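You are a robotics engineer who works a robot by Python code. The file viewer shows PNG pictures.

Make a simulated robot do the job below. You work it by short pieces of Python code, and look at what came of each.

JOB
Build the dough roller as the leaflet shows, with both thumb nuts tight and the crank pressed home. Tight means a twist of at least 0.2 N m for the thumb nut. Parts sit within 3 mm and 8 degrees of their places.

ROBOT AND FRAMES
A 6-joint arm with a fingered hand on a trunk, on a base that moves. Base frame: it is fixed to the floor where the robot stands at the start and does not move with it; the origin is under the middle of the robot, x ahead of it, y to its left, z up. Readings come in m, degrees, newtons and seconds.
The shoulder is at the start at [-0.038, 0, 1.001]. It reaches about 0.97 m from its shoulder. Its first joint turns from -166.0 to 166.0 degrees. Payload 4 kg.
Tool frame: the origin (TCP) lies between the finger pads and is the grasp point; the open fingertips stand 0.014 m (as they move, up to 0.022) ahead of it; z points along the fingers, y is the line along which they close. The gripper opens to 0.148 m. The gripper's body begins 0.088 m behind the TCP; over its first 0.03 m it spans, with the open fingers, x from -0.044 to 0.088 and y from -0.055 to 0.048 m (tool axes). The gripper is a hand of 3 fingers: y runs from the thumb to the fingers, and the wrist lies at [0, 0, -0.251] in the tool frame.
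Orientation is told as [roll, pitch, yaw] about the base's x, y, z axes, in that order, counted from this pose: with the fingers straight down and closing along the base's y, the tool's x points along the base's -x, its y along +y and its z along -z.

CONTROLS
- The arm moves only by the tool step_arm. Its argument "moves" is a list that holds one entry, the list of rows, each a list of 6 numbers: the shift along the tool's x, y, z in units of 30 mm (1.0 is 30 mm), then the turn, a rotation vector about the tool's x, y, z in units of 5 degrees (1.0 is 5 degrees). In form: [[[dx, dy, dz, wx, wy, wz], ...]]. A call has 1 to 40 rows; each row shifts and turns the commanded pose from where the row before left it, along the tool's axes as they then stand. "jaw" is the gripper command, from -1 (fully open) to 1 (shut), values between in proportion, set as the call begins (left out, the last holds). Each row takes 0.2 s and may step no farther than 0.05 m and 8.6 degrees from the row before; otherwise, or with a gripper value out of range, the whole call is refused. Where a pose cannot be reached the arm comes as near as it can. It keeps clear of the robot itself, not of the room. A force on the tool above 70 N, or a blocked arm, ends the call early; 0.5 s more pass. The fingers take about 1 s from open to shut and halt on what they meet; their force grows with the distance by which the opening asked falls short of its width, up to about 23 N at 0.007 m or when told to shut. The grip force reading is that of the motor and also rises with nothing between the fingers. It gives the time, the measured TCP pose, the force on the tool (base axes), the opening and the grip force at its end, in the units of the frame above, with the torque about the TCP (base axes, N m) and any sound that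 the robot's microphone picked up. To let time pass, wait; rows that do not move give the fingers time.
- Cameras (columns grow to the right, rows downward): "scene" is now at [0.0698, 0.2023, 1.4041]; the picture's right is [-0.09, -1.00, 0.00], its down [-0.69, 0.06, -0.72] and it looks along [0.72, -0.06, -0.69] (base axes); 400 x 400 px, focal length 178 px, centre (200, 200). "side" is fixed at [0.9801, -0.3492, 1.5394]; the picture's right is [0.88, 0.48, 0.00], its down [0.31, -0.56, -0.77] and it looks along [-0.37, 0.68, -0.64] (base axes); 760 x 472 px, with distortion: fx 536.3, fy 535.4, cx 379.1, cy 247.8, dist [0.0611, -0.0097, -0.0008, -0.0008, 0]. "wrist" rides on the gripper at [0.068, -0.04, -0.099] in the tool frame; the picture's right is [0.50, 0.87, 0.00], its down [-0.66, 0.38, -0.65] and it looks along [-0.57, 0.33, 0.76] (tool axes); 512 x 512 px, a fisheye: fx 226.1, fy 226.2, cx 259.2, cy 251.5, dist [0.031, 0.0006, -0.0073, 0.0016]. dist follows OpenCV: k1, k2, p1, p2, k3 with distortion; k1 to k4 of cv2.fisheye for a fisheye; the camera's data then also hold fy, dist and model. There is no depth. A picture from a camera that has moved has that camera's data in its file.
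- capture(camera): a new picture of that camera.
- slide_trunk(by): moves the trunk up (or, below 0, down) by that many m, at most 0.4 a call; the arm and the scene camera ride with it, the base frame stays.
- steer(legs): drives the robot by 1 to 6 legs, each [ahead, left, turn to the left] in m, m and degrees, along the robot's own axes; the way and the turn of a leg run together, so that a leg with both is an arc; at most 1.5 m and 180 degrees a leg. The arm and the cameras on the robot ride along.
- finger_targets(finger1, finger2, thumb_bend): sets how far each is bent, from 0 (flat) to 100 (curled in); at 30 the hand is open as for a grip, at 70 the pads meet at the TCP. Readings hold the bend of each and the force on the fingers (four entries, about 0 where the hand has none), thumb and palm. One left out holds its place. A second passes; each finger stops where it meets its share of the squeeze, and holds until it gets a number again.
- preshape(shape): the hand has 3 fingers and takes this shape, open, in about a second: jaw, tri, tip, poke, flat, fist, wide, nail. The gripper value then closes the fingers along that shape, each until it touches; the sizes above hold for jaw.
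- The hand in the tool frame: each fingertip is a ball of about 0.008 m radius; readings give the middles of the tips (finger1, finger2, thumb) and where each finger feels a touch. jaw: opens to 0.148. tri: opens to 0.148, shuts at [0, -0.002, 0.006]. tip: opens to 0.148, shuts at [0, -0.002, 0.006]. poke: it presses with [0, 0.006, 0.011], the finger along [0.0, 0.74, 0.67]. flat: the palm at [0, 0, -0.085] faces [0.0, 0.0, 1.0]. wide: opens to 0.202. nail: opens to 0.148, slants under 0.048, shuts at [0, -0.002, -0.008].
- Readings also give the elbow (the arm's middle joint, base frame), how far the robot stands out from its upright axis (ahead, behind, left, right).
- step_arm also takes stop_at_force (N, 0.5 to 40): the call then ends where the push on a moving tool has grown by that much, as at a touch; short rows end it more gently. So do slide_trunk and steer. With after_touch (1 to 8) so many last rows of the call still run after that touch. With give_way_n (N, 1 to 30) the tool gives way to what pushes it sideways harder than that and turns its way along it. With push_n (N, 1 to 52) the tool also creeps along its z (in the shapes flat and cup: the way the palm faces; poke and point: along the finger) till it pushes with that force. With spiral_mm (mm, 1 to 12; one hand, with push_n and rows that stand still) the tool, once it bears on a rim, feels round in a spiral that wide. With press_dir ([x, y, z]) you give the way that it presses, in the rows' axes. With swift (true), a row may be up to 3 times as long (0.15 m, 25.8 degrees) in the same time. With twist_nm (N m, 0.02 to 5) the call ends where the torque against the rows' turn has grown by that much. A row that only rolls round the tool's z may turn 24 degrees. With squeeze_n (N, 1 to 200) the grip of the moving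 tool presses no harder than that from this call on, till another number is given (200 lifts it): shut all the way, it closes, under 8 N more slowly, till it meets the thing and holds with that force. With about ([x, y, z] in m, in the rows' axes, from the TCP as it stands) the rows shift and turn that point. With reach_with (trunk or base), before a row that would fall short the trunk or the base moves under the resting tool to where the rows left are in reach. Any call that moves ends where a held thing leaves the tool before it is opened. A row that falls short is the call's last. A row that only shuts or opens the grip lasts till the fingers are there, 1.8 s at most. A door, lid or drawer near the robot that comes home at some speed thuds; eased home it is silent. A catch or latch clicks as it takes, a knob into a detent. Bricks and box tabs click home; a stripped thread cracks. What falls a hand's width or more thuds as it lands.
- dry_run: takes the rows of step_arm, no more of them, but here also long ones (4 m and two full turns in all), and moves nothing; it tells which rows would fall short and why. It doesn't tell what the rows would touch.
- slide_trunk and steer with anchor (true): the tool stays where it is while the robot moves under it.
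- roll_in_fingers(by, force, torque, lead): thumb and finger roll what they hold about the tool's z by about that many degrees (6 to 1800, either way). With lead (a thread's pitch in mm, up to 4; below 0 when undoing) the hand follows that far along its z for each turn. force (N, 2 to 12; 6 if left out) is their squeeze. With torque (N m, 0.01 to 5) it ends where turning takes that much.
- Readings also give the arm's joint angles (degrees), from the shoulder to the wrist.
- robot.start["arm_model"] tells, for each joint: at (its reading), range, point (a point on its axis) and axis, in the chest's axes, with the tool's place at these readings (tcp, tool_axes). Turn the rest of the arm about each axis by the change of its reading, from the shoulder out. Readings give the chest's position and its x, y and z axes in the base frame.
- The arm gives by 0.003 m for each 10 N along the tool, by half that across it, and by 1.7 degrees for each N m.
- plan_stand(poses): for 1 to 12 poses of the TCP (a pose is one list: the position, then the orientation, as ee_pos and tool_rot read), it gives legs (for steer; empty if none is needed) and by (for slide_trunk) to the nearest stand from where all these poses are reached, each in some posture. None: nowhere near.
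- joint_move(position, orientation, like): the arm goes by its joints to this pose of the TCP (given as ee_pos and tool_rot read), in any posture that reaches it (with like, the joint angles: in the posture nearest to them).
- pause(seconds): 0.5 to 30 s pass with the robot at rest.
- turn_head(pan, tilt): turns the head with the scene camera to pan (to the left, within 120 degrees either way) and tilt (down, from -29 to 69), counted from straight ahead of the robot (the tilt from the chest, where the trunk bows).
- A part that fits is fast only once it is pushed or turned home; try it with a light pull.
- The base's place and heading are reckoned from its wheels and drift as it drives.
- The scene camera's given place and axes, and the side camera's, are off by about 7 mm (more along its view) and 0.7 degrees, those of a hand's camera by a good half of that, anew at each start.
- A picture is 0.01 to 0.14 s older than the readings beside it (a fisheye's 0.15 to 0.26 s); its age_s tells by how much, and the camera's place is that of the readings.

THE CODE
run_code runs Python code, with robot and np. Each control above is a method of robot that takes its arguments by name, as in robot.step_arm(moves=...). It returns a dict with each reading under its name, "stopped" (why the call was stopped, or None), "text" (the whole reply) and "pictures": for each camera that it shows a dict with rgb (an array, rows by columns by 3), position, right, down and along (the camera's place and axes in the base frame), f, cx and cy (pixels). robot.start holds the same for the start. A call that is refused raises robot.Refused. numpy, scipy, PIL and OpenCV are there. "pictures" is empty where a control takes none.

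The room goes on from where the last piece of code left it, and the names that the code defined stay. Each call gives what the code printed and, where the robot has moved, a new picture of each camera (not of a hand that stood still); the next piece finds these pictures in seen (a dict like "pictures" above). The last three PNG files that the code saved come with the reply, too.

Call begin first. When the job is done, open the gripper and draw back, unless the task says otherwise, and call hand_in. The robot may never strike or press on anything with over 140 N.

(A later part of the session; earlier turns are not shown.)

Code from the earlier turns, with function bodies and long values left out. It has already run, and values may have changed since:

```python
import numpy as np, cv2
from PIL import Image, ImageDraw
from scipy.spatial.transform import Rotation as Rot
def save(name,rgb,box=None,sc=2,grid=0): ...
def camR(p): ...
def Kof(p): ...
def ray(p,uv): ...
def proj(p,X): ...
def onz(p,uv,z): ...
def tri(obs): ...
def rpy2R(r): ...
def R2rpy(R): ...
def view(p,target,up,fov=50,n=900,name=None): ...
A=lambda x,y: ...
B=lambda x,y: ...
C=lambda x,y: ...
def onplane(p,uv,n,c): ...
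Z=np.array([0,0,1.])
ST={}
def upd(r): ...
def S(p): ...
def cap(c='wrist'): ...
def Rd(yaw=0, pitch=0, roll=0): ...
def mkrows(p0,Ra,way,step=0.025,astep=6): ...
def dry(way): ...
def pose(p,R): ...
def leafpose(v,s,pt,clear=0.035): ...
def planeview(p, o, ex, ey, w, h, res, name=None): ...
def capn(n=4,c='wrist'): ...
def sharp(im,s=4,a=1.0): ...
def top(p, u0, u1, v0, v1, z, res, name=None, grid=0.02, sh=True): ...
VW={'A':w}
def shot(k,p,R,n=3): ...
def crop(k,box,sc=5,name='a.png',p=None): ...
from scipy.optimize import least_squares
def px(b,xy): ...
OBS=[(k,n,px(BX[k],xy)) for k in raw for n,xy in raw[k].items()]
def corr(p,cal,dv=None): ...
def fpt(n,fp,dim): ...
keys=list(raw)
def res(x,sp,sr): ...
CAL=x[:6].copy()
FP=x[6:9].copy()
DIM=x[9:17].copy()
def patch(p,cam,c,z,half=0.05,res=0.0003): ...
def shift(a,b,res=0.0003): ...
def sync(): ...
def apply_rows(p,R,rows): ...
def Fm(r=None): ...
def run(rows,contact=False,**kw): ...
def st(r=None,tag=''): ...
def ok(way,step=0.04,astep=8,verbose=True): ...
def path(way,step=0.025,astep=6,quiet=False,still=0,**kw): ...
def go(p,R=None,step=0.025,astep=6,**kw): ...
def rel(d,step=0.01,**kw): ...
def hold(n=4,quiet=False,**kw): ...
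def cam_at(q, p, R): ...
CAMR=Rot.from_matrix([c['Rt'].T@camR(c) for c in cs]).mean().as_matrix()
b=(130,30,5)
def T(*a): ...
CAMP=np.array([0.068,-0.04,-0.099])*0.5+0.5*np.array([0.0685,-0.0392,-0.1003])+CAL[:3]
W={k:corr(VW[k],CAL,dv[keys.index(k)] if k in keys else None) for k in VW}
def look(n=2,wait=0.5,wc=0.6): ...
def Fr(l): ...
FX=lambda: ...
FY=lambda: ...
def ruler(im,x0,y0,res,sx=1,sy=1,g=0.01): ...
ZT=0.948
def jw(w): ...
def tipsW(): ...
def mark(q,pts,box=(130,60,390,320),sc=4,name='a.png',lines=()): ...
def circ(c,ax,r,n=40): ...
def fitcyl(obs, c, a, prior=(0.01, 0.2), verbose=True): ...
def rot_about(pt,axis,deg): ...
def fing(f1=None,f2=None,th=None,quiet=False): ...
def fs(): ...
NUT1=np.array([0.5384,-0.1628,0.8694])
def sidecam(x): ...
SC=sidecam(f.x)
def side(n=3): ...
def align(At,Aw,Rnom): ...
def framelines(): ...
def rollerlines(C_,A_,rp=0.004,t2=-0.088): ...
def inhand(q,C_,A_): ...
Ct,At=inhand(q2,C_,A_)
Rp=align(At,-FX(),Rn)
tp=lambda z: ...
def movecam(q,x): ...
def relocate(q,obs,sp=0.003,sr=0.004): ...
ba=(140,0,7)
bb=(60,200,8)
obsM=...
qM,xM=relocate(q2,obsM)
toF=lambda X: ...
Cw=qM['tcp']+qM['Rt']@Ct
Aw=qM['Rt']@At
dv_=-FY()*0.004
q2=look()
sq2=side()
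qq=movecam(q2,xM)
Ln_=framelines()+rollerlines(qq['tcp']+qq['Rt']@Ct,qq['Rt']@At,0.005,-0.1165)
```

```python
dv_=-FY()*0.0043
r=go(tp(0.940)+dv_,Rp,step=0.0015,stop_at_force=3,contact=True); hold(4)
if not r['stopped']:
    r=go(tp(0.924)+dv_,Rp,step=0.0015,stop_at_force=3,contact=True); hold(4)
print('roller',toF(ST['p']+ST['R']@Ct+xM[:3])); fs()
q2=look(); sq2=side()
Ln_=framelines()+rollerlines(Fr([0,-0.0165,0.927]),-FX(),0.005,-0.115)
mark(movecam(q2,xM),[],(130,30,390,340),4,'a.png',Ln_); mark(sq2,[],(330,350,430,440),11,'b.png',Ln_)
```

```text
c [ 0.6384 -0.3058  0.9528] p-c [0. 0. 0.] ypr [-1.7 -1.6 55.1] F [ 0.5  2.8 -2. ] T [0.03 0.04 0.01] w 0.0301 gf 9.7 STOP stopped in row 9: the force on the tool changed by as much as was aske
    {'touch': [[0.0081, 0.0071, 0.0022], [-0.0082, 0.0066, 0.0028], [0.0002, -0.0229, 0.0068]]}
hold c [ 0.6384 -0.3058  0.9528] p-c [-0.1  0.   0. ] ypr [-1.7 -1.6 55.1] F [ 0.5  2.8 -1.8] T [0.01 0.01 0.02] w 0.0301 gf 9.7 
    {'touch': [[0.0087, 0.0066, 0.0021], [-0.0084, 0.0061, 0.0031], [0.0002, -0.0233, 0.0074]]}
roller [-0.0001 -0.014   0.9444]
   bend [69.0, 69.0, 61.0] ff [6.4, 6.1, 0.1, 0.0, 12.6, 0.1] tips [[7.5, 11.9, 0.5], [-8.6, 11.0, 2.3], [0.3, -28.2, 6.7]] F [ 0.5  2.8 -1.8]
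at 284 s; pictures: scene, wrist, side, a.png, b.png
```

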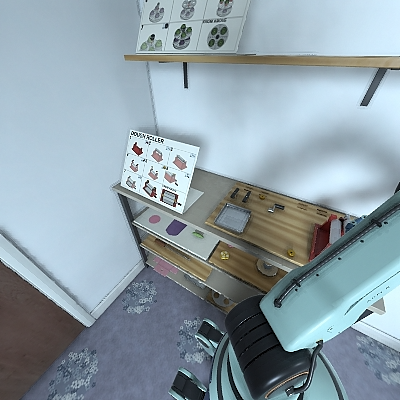

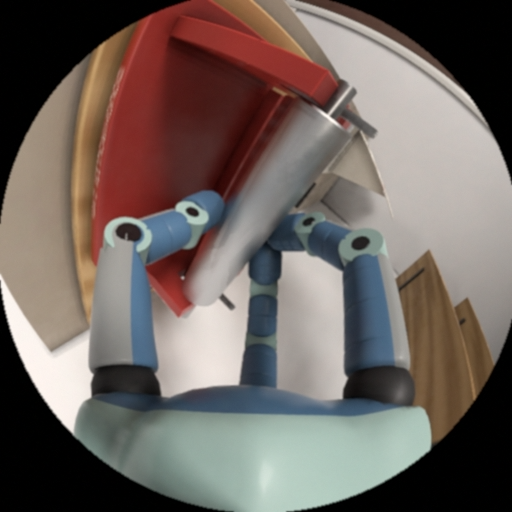

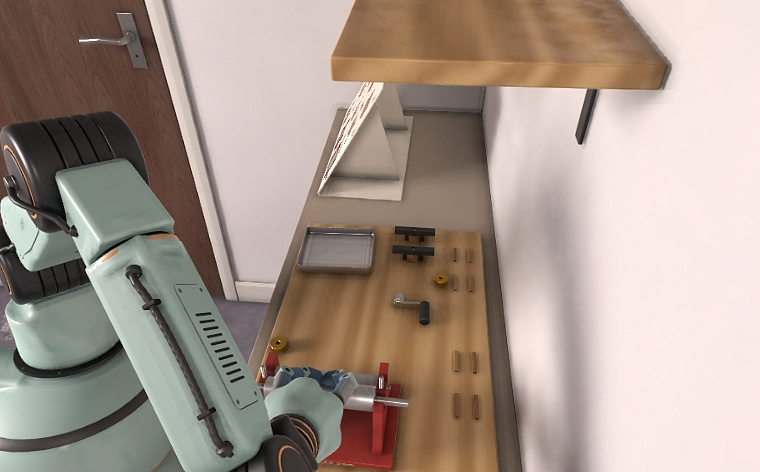

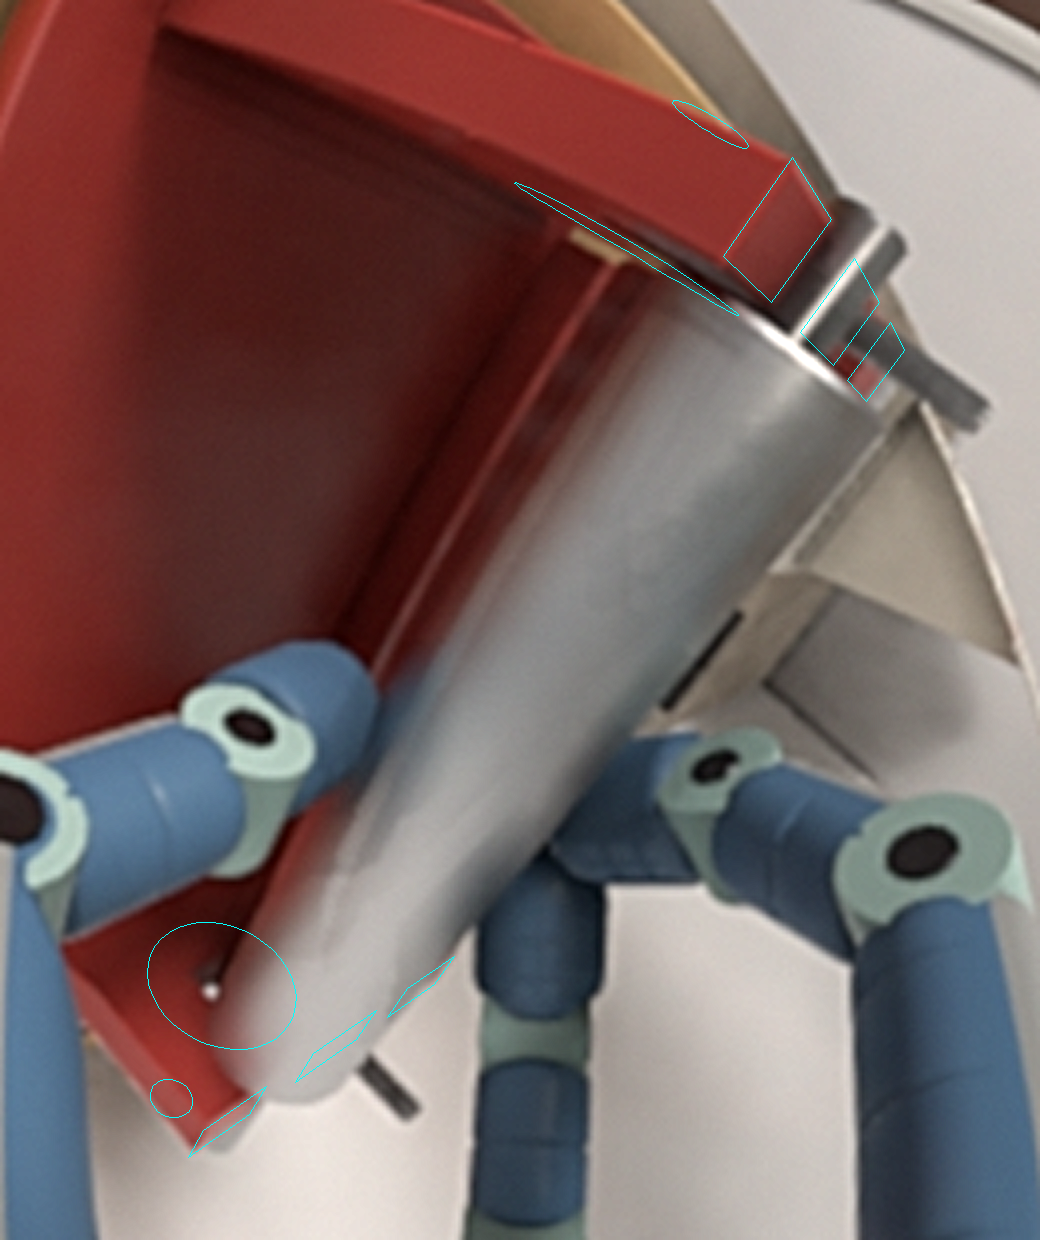

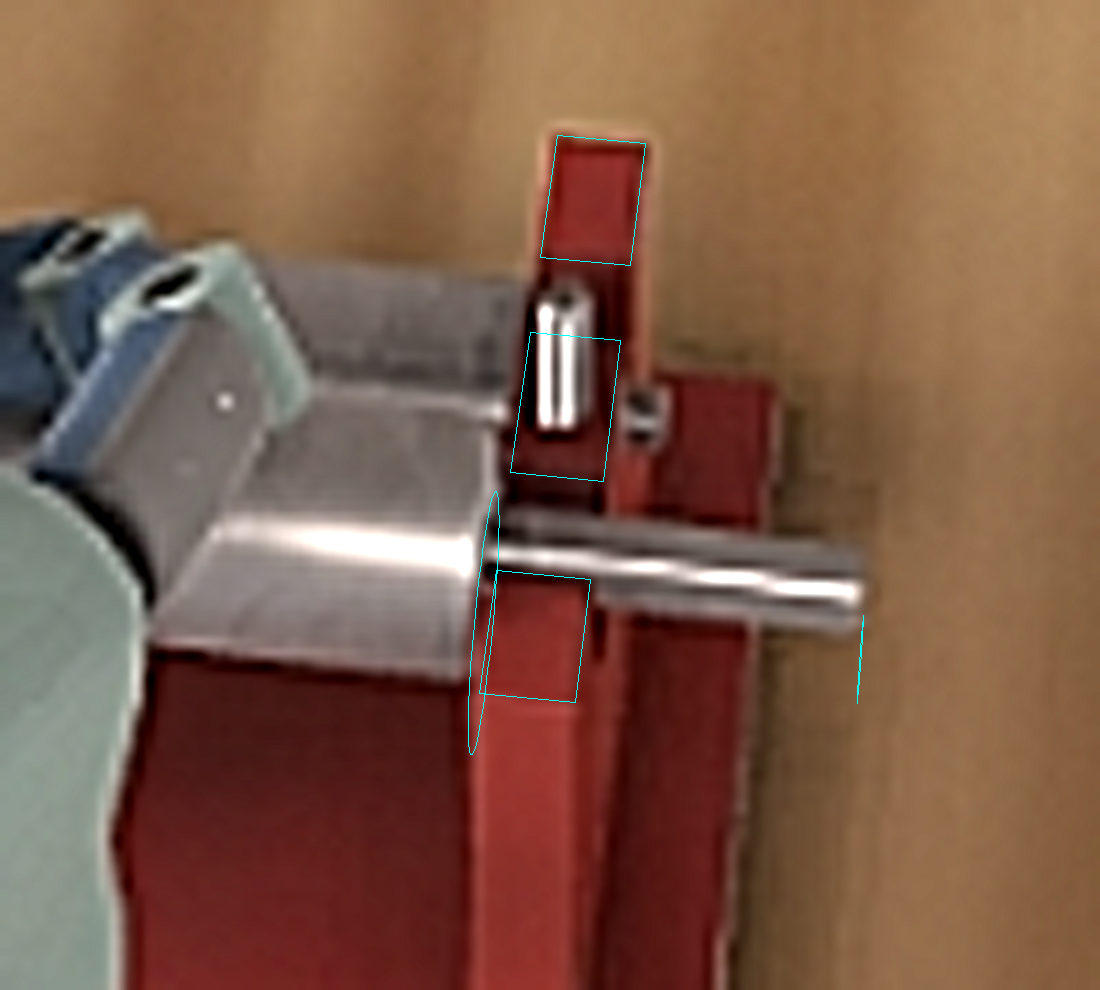

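```python
rel(FY()*0.0013+[0,0,-0.001],contact=True); hold(4)
for i in range(6):
    r=rel([0,0,-0.004],step=0.0013,stop_at_force=3,contact=True,quiet=True); r=hold(4)
    F=Fm(); print('roller',toF(ST['p']+ST['R']@Ct+xM[:3]))
    if F[2]>-0.5 or (ST['p']+ST['R']@Ct)[2]<0.925: break
    if abs(F[1])>1.2: rel(FY()*0.001*np.sign(F[1]),contact=True,quiet=True)
fs()
q2=look(); sq2=side()
mark(movecam(q2,xM),[],(130,30,390,340),4,'a.png',Ln_); mark(sq2,[],(330,350,430,440),11,'b.png',Ln_)
```

```text
c [ 0.6385 -0.3045  0.9518] p-c [-0.3 -1.   1. ] ypr [-1.6 -1.6 55.1] F [ 0.6  0.5 -2.5] T [-0.02  0.04  0.01] w 0.0299 gf 10.4 
    {'touch': [[0.0078, 0.0062, 0.0024], [-0.0077, 0.0062, 0.0023], [0.0005, -0.0221, 0.0072]]}
hold c [ 0.6385 -0.3045  0.9518] p-c [-0.3 -0.9  1. ] ypr [-1.6 -1.6 55.1] F [-0.3  0.8 -2.1] T [-0.02  0.01 -0.01] w 0.0299 gf 9.5 
    {'touch': [[0.0083, 0.006, 0.0022], [-0.0082, 0.0062, 0.0016], [-0.0009, -0.0231, 0.0069]]}
hold c [ 0.6385 -0.3045  0.9478] p-c [-0.5 -0.4  1.3] ypr [-1.7 -1.7 55.1] F [ 0.1  0.2 -3. ] T [0.05 0.02 0.02] w 0.0302 gf 9.8 
    {'touch': [[0.0083, 0.0059, 0.0024], [-0.0078, 0.0059, 0.0026], [0.0005, -0.023, 0.0065]]}
roller [-0.0005 -0.0132  0.9407]
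hold c [ 0.6385 -0.3045  0.9438] p-c [-0.7 -1.5  1.4] ypr [-1.6 -1.7 55.2] F [-0.3 -0.  -2.8] T [ 0.01 -0.   -0.02] w 0.0302 gf 10.2 
    {'touch': [[0.0082, 0.0056, 0.0022], [-0.0082, 0.0059, 0.002], [-0.0003, -0.023, 0.007]]}
roller [-0.0006 -0.0142  0.9368]
hold c [ 0.6385 -0.3045  0.9398] p-c [-0.4 -1.1  0.8] ypr [-1.6 -1.6 55.1] F [-0.  0. -3.] T [-0.01  0.04 -0.03] w 0.0302 gf 10.3 
    {'touch': [[0.0073, 0.0055, 0.002], [-0.0082, 0.0066, 0.0016], [0.0001, -0.0232, 0.007]]}
roller [-0.0003 -0.0139  0.9322]
hold c [ 0.6385 -0.3045  0.9358] p-c [0.6 0.2 0.5] ypr [-1.6 -1.7 55.1] F [-0.1  0.3 -3.2] T [0.02 0.   0.  ] w 0.0302 gf 9.8 
    {'touch': [[0.0079, 0.0063, 0.0025], [-0.0084, 0.0056, 0.0026], [-0.0001, -0.0228, 0.0066]]}
roller [ 0.0006 -0.0126  0.9279]
 c [ 0.6369 -0.3047  0.9346] p-c [0. 0. 0.] ypr [-1.6 -1.7 55.1] F [-0.8  0.  -2.6] T [-0.04  0.01  0.03] w 0.0302 gf 10.1 STOP stopped in row 4: the force on the tool changed by as much as was aske
    {'touch': [[0.0083, 0.0056, 0.0022], [-0.0076, 0.0059, 0.0018], [0.0, -0.0221, 0.0065]]}
hold c [ 0.6369 -0.3047  0.9346] p-c [ 0.3 -0.1 -0.1] ypr [-1.6 -1.7 55.1] F [-0.2  1.  -1.9] T [ 0.   -0.07  0.02] w 0.03 gf 9.5 
    {'touch': [[0.0073, 0.0052, 0.0022], [-0.0077, 0.0064, 0.0019], [0.0004, -0.0238, 0.0066]]}
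roller [-0.0012 -0.0131  0.9261]
 c [ 0.6372 -0.3047  0.9342] p-c [0. 0. 0.] ypr [-1.6 -1.7 55.1] F [ 1.2 -0.6 -2.7] T [ 0.04 -0.02  0.02] w 0.0301 gf 9.9 STOP stopped in row 3: the force on the tool changed by as much as was aske
    {'touch': [[0.0073, 0.0068, 0.0028], [-0.0079, 0.0066, 0.0024], [-0.0007, -0.0236, 0.0059]]}
hold c [ 0.6372 -0.3047  0.9342] p-c [-0.1  0.1  0.1] ypr [-1.6 -1.7 55.1] F [ 0.3 -0.3 -2.2] T [-0.01 -0.05  0.01] w 0.0301 gf 9.8 
    {'touch': [[0.0076, 0.0054, 0.0029], [-0.0079, 0.0057, 0.0026], [-0.0001, -0.0232, 0.0059]]}
roller [-0.0012 -0.0129  0.9259]
   bend [69.0, 69.0, 60.0] ff [6.0, 6.0, 0.0, 0.0, 13.8, 0.0] tips [[8.8, 12.0, 2.1], [-7.6, 12.6, 1.2], [0.3, -28.2, 6.7]] F [ 0.3 -0.3 -2.2]
at 298 s; pictures: scene, wrist, side, a.png, b.png
```

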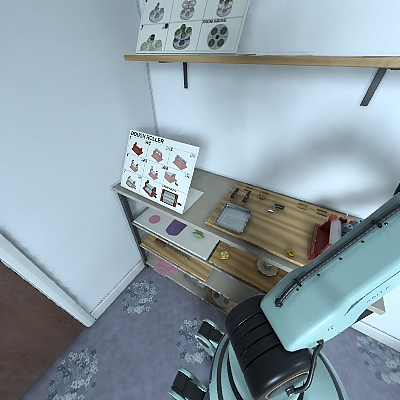

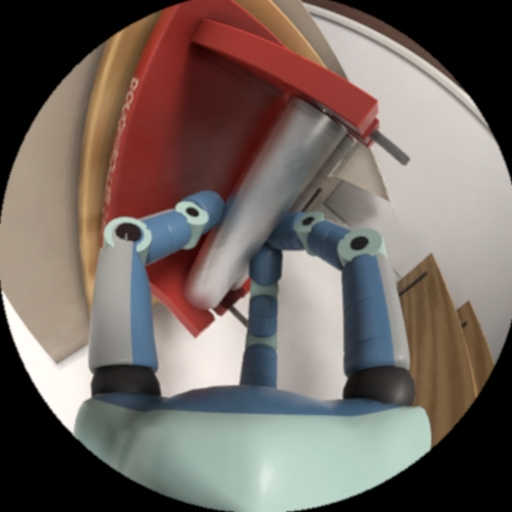

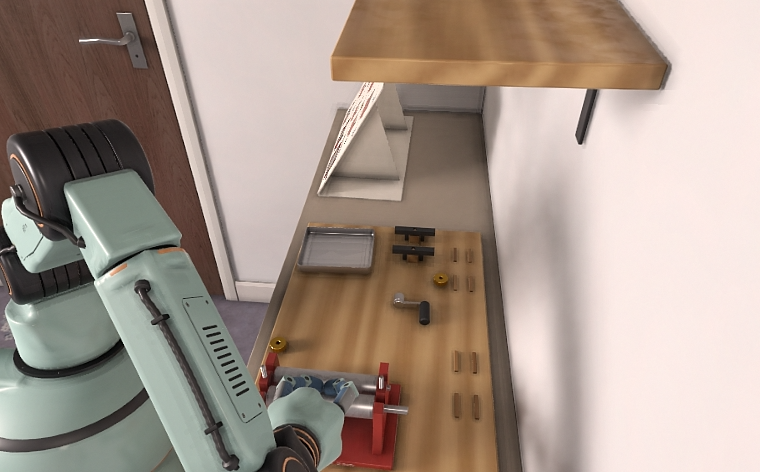

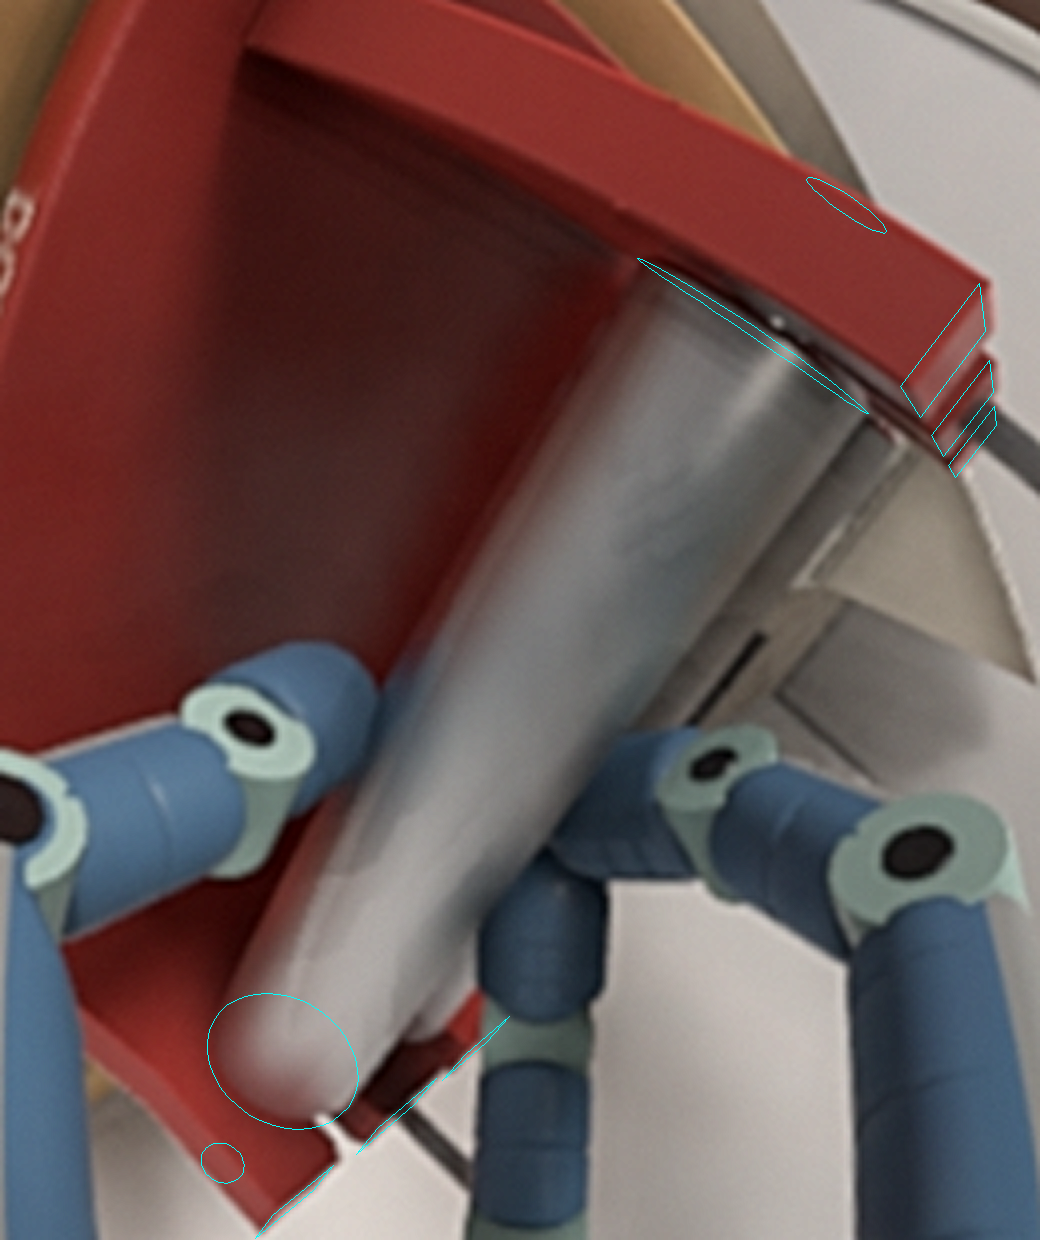

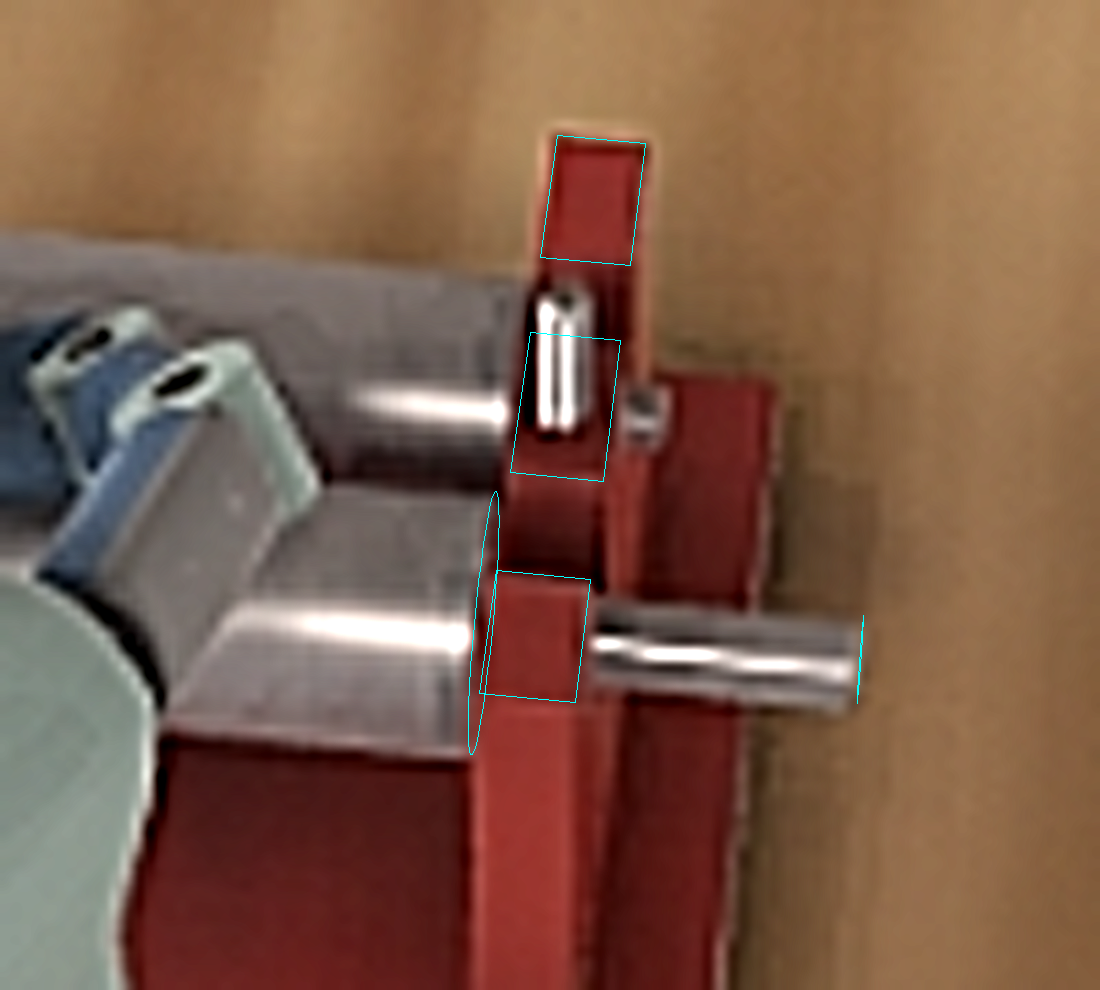

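```python
rel([0,0,-0.001],contact=True,quiet=True); hold(3)
hold(8,jaw=jw(0.054),squeeze_n=200); fs()
rel(-ST['cR'][:,2]*0.045,step=0.005,stop_at_force=4)
rel(-ST['cR'][:,2]*0.02+[0,0,0.03],step=0.01,jaw=-1)
hold(3,quiet=True); W['O']=look(3)
go([0.66,-0.36,1.02],Rot.from_euler('z',-2,degrees=True).as_matrix()@Rd(25,0,30)); W['P']=look(3)
crop(None,(120,20,400,300),4,'a.png',W['O']);crop(None,(120,20,400,300),4,'b.png',W['P']);
```

```text
hold c [ 0.6372 -0.3047  0.9332] p-c [-0.1  0.1  1. ] ypr [-1.6 -1.7 55.1] F [-0.1 -0.  -0.4] T [-0.01 -0.04  0.02] w 0.0301 gf 10.1 
    {'touch': [[0.0074, 0.0062, 0.0031], [-0.0081, 0.0062, 0.0021], [-0.0002, -0.022, 0.006]]}
hold c [ 0.6372 -0.3047  0.9332] p-c [ 0.6 -1.  -0.1] ypr [-1.6 -1.7 55.1] F [-0.1 -0.1  0.2] T [ 0.    0.01 -0.01] w 0.0543 gf 0.1 
   bend [55.0, 55.0, 56.0] ff [0.0, 0.1, 0.0, 0.0, 0.1, 0.1] tips [[29.4, 18.1, 5.6], [-30.4, 17.6, 4.9], [-0.1, -35.0, 5.5]] F [-0.1 -0.1  0.2]
 c [ 0.6361 -0.3421  0.9591] p-c [ 0.2 -0.6  0.1] ypr [-1.6 -1.7 55.1] F [ 0.1  0.8 -0.1] T [ 0.01 -0.01 -0.03] w 0.0543 gf 0.0 
 c [ 0.6356 -0.3584  1.0008] p-c [0.2 0.3 0.4] ypr [-1.6 -1.7 55.1] F [-0.2  0.2 -0.9] T [-0.03 -0.02 -0.03] w 0.1477 gf 0.0 
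 c [ 0.66   -0.3599  1.0198] p-c [-0.1  0.4 -0.7] ypr [23.3 -1.1 29.7] F [0.6 0.7 0.5] T [ 0.01 -0.01 -0.02] w 0.1478 gf 0.0
at 309 s; pictures: scene, wrist, side, a.png, b.png
```

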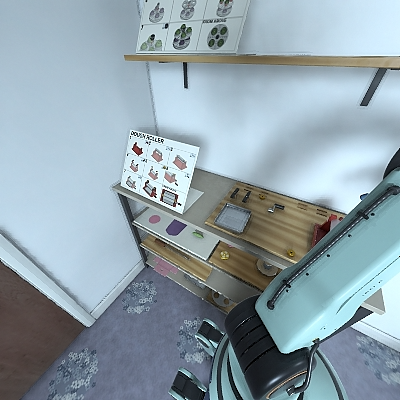

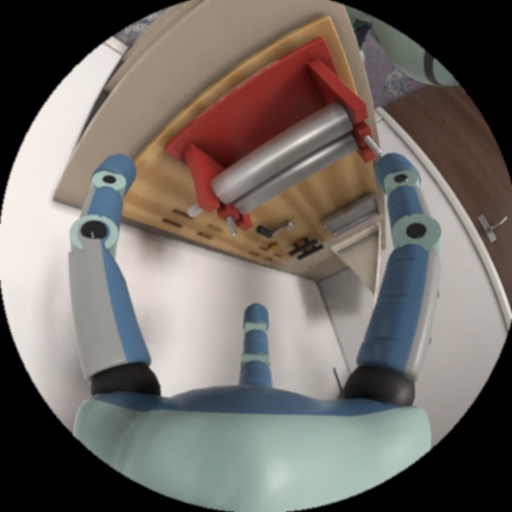

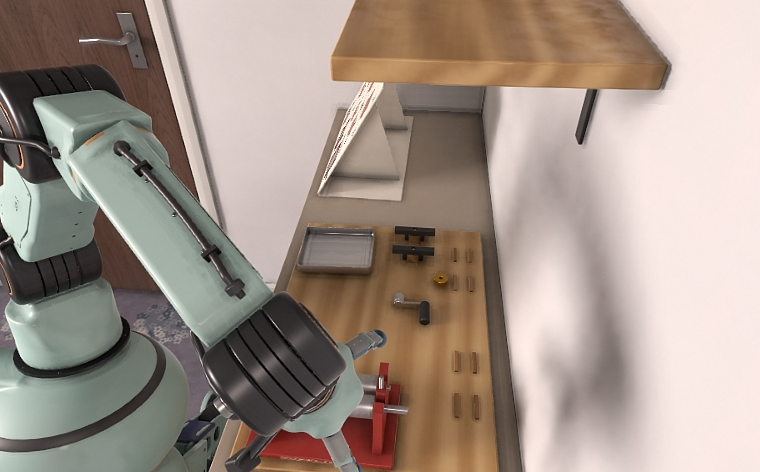

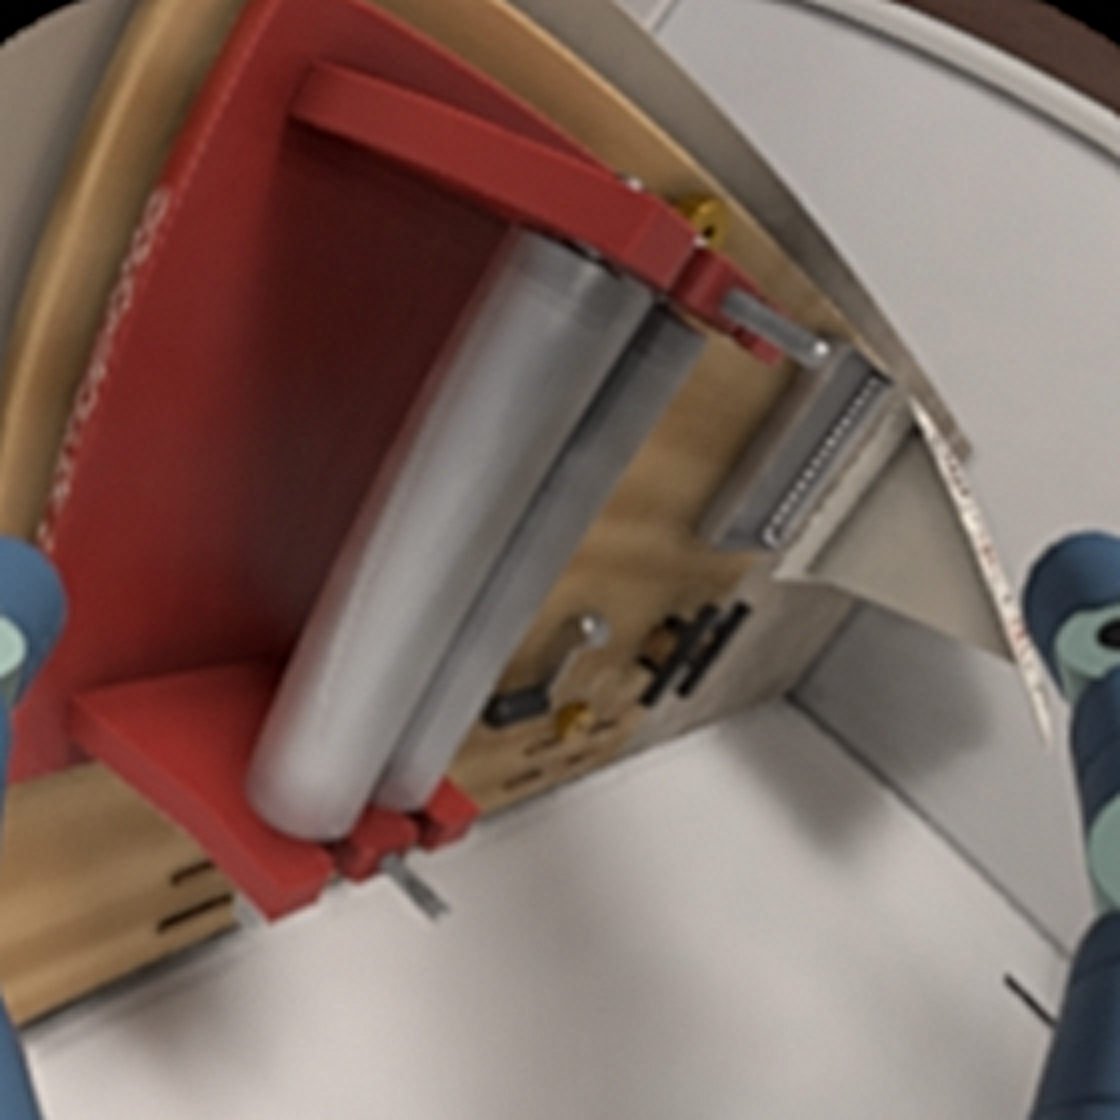

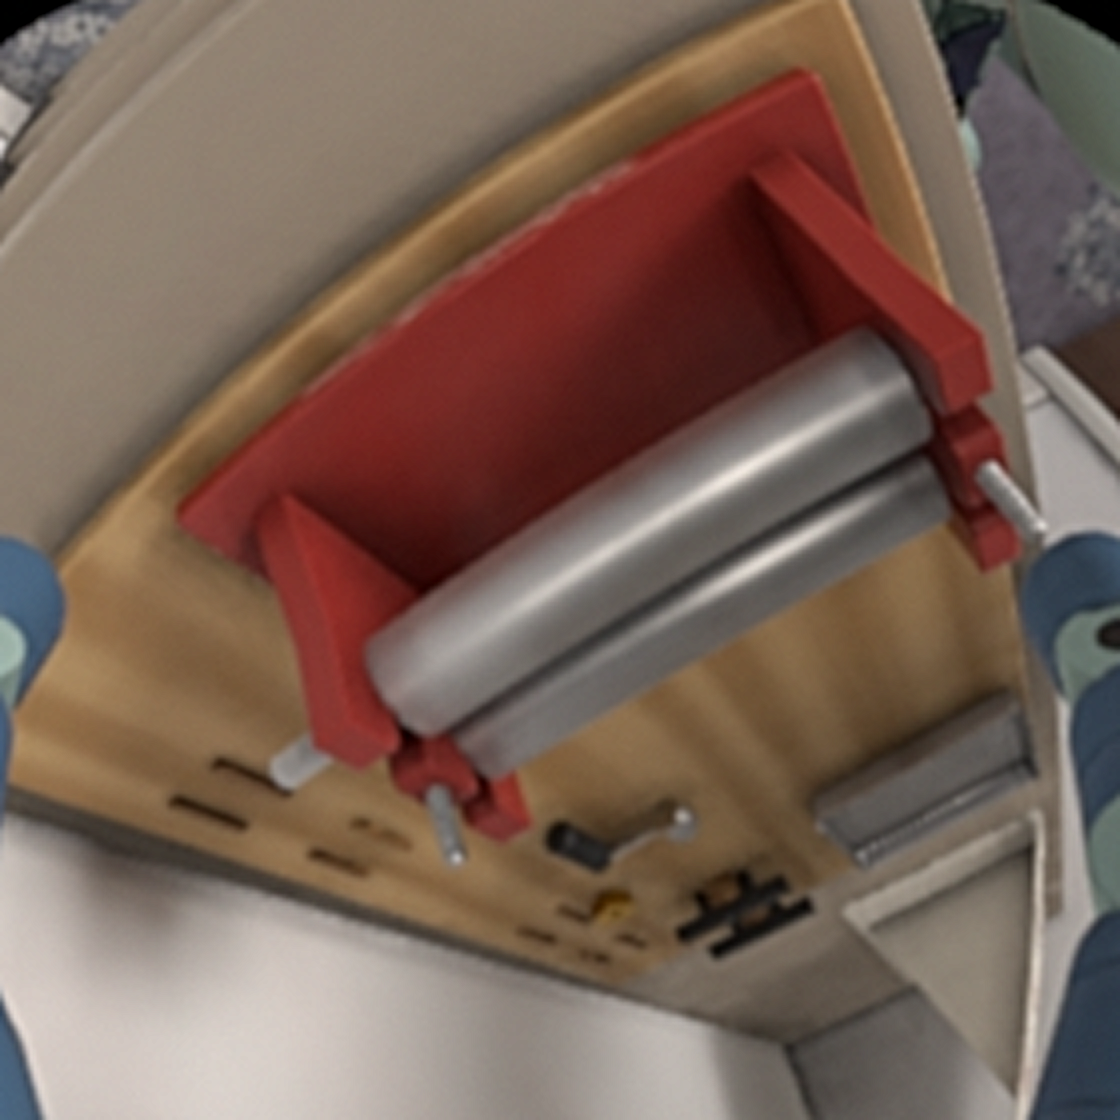

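```python
bo=(120,20,4)
raw2={'O':{'i--':(626,262),'o--':(660,196),'o+-':(273,922),'i+-':(283,885),'s-0':(820,351),'s+0':(438,911),'nut1':(708,232)},
'P':{'p--':(812,72),'p+-':(179,514),'i--':(943,362),'o--':(982,338),'i-+':(983,571),'o-+':(1017,556),'i+-':(368,741),'o+-':(357,768),'i++':(529,821),'o++':(503,841),'s-0':(1036,531),'s+0':(457,858)}}
OBS2=[o for o in OBS if not(o[0]=='C' and o[1]=='s-0')]+[(k,n,px(bo,xy)) for k in raw2 for n,xy in raw2[k].items()]+[('M','i--',px(ba,(935,520))),('M','o--',px(ba,(1043,345))),('M','o+-',px(bb,(812,838))),('M','i+-',px(bb,(825,772))),('M','p+-',px(bb,(198,438)))]
keys2=keys+['M','O','P']
base={k:corr(VW[k],CAL) for k in keys}; base.update({k:W[k] for k in 'MOP'})
def res2(x,sp,sr):
    cal=x[:6];fp=x[6:9];dim=x[9:17];pts={'nut1':x[17:20],'bnf':x[20:23]};dv=x[23:].reshape(-1,6)
    cams={k:corr(base[k],cal,dv[i]) for i,k in enumerate(keys2)}
    o=[(proj(cams[k],pts[n] if n in pts else fpt(n,fp,dim))-uv)/0.45 for k,n,uv in OBS2]
    return np.r_[np.ravel(o),cal[:3]/0.004,cal[3:]/0.007,(dv/np.array([sp]*3+[sr]*3)).ravel()]
x0=np.r_[np.zeros(6),FP,DIM,NUT1,0.5148,-0.3609,0.855,np.zeros(54)]
f=least_squares(res2,x0,args=(0.0005,0.002),x_scale=1e-3); x=f.x
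e=f.fun[:2*len(OBS2)]*0.45
print('rms',e.std(),'dcal',x[:3],np.degrees(x[3:6]),'\nframe',x[6:8],np.degrees(x[8]),'dim',x[9:17],'\npts',x[17:23])
print('sd',np.sqrt(np.diag(np.linalg.inv(f.jac.T@f.jac)))[:23])
dv2=x[23:].reshape(-1,6); print(np.c_[dv2[:,:3]*1000,np.degrees(dv2[:,3:])])
for (k,n,uv),ee in zip(OBS2,e.reshape(-1,2)):
    if np.hypot(*ee)>1.0: print(k,n,ee)
```

```text
rms 0.8811544148228283 dcal [-0.0001 -0.0006  0.0047] [-0.189  -0.0634  0.0749] 
frame [ 0.6363 -0.2874] -2.14564390995222 dim [0.0985 0.064  0.8642 0.0721 0.0831 0.0392 0.9449 0.9653] 
pts [ 0.5389 -0.163   0.8667  0.5153 -0.3599  0.852 ]
sd [0.0004 0.0004 0.0008 0.0013 0.0014 0.002  0.0002 0.0002 0.0023 0.0003 0.0002 0.0006 0.0002 0.0003 0.0001 0.0005 0.0006 0.0005 0.0004 0.0007 0.0006 0.0006
 0.001 ]
[[ 0.4706  0.2256 -0.0801 -0.0003  0.1072  0.0558]
 [ 0.5365  0.1519  0.03    0.0382  0.06   -0.0239]
 [-0.5913 -0.0534  0.5757  0.123   0.1011  0.0341]
 [-0.8148  0.7241 -0.6158 -0.0318  0.038  -0.0211]
 [ 0.138   0.2017  0.416  -0.0818 -0.0243  0.1255]
 [ 0.1264 -0.8065  0.4701 -0.0515  0.05    0.0803]
 [-0.268   1.3693 -0.1845 -0.0105  0.0552  0.0248]
 [ 0.0332  0.2956 -0.2133 -0.0889 -0.1317  0.0058]
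 [ 0.3696 -2.1083 -0.3982  0.3656  0.3138 -0.2046]]
G i++ [ 0.3327 -1.0176]
G o+- [-1.1144 -0.2367]
G o-- [-0.6887  0.9892]
A p-- [-0.0259 -1.0991]
A p-+ [-0.9465  0.7048]
A o++ [0.4004 1.1016]
E s-0 [ 1.0214 -0.2981]
O i-- [-0.069  -1.2214]
O o-- [0.6018 1.1871]
O s-0 [-1.0315 -0.2795]
P p-- [0.4411 0.9541]
P p+- [0.713 2.715]
P i-- [-0.8898  0.5816]
P i+- [-1.6777 -3.4759]
P o+- [-7.5044 -3.9052]
P i++ [2.6021 1.3532]
P o++ [1.6797 0.7586]
P s+0 [2.0077 0.362 ]
M i+- [1.3713 0.21  ]
M p+- [-1.0832 -0.6627]
at 309 s; pictures: none, as the robot has not moved
```

```python
OBS2=[o for o in OBS2 if not(o[0]=='P' and o[1] in('i+-','o+-'))]
f=least_squares(res2,x0,args=(0.0005,0.002),x_scale=1e-3,loss='soft_l1',f_scale=2); x=f.x
e=f.fun[:2*len(OBS2)]*0.45
print('rms',e.std(),'dcal',x[:3],np.degrees(x[3:6]),'\nframe',x[6:8],np.degrees(x[8]),'dim',x[9:17],'\npts',x[17:23])
dv2=x[23:].reshape(-1,6); print(np.c_[dv2[:,:3]*1000,np.degrees(dv2[:,3:])])
for (k,n,uv),ee in zip(OBS2,e.reshape(-1,2)):
    if np.hypot(*ee)>1.0: print(k,n,ee)
```

```text
rms 0.4453159559247048 dcal [ 0.0001 -0.0005  0.0039] [-0.0989 -0.0957 -0.0686] 
frame [ 0.6365 -0.2878] -2.0819794923058894 dim [0.0987 0.0641 0.8646 0.0724 0.0835 0.0395 0.9447 0.9657] 
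pts [ 0.5386 -0.1631  0.8664  0.5152 -0.3608  0.8519]
[[ 0.4251 -0.061   0.0052  0.0065  0.0774 -0.0008]
 [ 0.8759 -0.0874  0.0968 -0.0229  0.0433 -0.078 ]
 [-0.4621 -0.1535  0.6485  0.0594  0.0471 -0.0337]
 [-0.5685  0.114  -0.6341 -0.0065  0.0512 -0.0836]
 [-0.096   0.2549  0.2018 -0.0493 -0.0115  0.0872]
 [-0.039  -0.5389  0.285  -0.0512  0.0084  0.0196]
 [-0.1865  1.0955 -0.6428  0.0244  0.0751  0.0132]
 [ 0.1725 -0.1707 -0.3376 -0.0529 -0.0736 -0.006 ]
 [ 0.0115 -0.1584  0.29    0.1084 -0.0531  0.0771]]
G i++ [ 0.1098 -1.0839]
G o-- [-0.5923  0.9137]
A p-- [-0.06  -1.085]
A p-+ [-1.099   0.8266]
A o++ [0.5745 1.0022]
O i-- [-0.3163 -1.3354]
O o-- [0.4642 0.9309]
P p+- [-0.2733  1.1287]
P i-- [-1.7105 -0.7726]
P i++ [0.8779 0.581 ]
M i+- [1.0679 0.1543]
at 309 s; pictures: none, as the robot has not moved
```

```python
dcal=np.r_[0.0001,-0.0004,0.0031,x[3:6]*0.8]
CAL=CAL+dcal; CAMP=CAMP+dcal[:3]; CAMR=Rot.from_rotvec(dcal[3:]).as_matrix()@CAMR
W={k:corr(W[k],dcal) for k in W}
DIM[[2,6,7]]=[0.8652,0.9455,0.9663]; ZT=0.9455; ZB=0.853; NUT1=np.array([0.5386,-0.1631,0.867]); NUT2=np.array([0.8006,0.0095,0.867])
SC['position']=SC['position']+[0,0,-0.0025]
path([([0.66,-0.25,1.03],Rd(0,0,10)),([0.72,-0.02,1.0],Rd(20,0,20)),([0.74,0.05,0.955],Rd(40,0,35))])
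W['Q']=q=look(3)
Image.fromarray(ruler(planeview(q,[0.70,0.067,0.895],[1,0,0],-Z,0.1,0.05,1e-4),0.70,0.895,1e-4,1,-1)).save('a.png')
crop(None,(130,40,390,300),4,'b.png',q);
```

```text
c [0.7399 0.05   0.9548] p-c [-0.5  0.1 -0.7] ypr [39.9  0.2 34.7] F [ 0.1  0.6 -1. ] T [0.02 0.04 0.  ] w 0.1478 gf 0.0
at 314 s; pictures: scene, wrist, side, a.png, b.png
```

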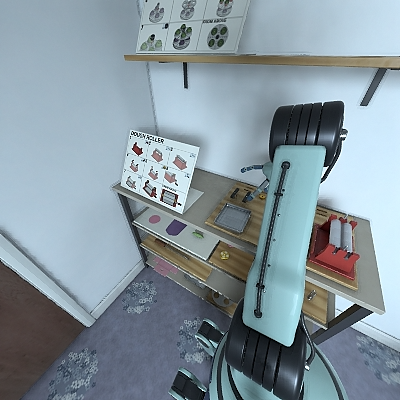

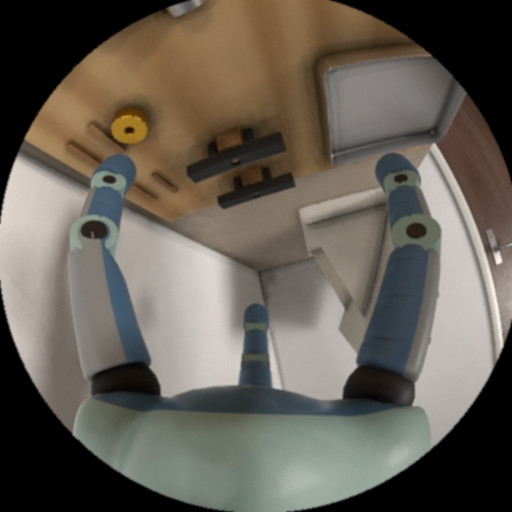

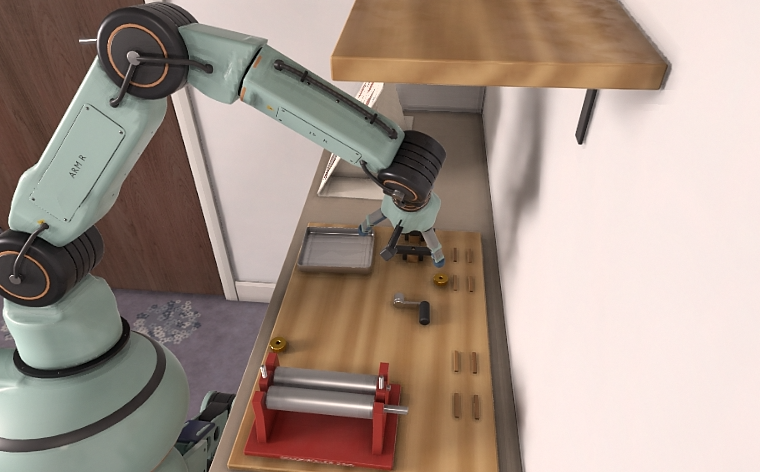

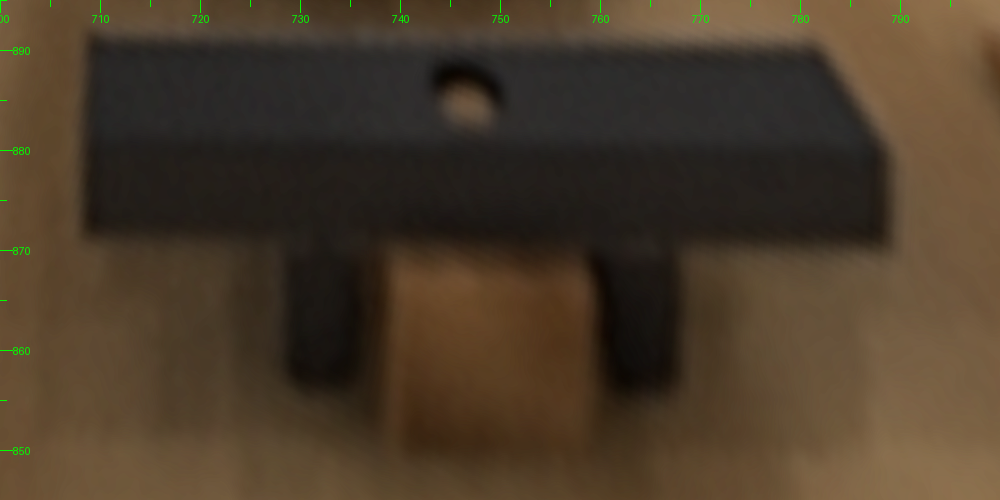

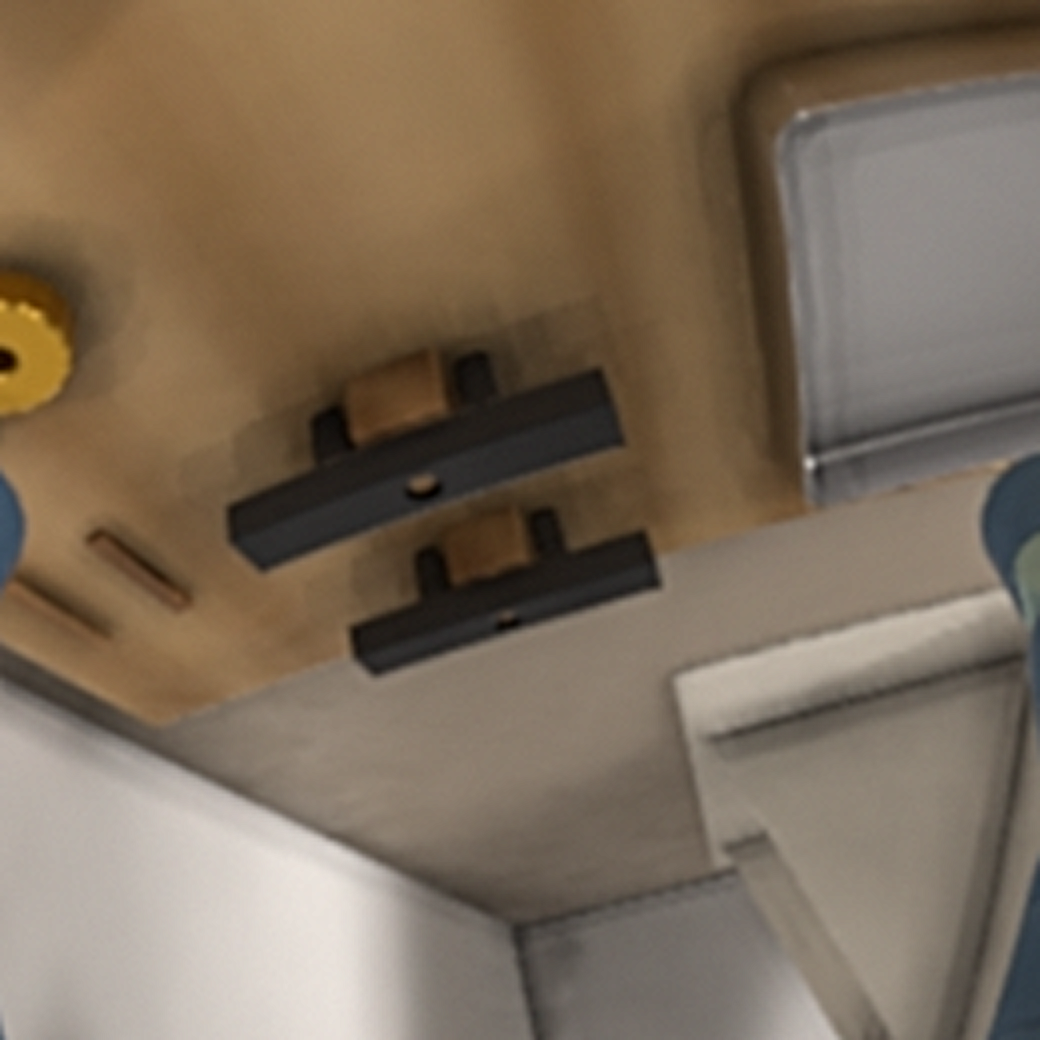

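```python
print(T(('H',b,(697,609)),('J',b,(541,748))),T(('H',b,(1101,641)),('J',b,(536,335))))
cap1=np.array([0.7480,0.0722,0.881]); cap2=np.array([0.7494,0.1323,0.881])
def caplines(c,ax,ay,az=Z):
    ax=np.array(ax);ay=np.array(ay);az=np.array(az)
    L=[np.array([c+ax*sx*0.04+ay*sy*0.007 for sx,sy in[(-1,-1),(1,-1),(1,1),(-1,1),(-1,-1)]]),circ(c,az,0.0035)]
    L=[np.concatenate([np.linspace(L[0][i],L[0][i+1],10) for i in range(4)]),L[1]]
    return L
def dirz(deg): a=np.radians(deg); return np.array([np.cos(a),np.sin(a),0])
Rg=Rd(-1.1); coff=np.array([0,-0.0048,-0.0005])
pg=cap1-Rg@coff
path([([0.745,0.06,0.96],Rd(10)),(pg+[0,0,0.03],Rg)],jaw=jw(0.046)); hold(3,quiet=True); fs()
q=look()
mark(q,list(tipsW()),(160,100,360,320),5,lines=caplines(cap1,dirz(-1.1),dirz(88.9))+caplines(cap2,dirz(-1.1),dirz(88.9))+[circ(t,t-q['position'],0.008) for t in tipsW()])
```

```text
(array([0.7478, 0.0721, 0.8805]), [[-0.7, 0.9], [-0.8, -0.7]]) (array([0.7492, 0.1322, 0.8804]), [[-0.7, 0.7], [-0.9, -0.7]])
 c [0.748  0.0771 0.91  ] p-c [-0.3  0.6 -2.4] ypr [-0.9  0.2  0.1] F [ 0.1 -0.4  0.6] T [ 0.04  0.02 -0.02] w 0.046 gf 0.0 
   bend [58.0, 58.0, 57.0] ff [0.0, 0.0, 0.0, 0.0, 0.0, 0.0] tips [[26.2, 14.9, 6.2], [-25.9, 16.3, 5.8], [0.1, -31.2, 6.0]] F [-0.1 -0.1 -0.1]
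at 318 s; pictures: scene, wrist, side, a.png
```

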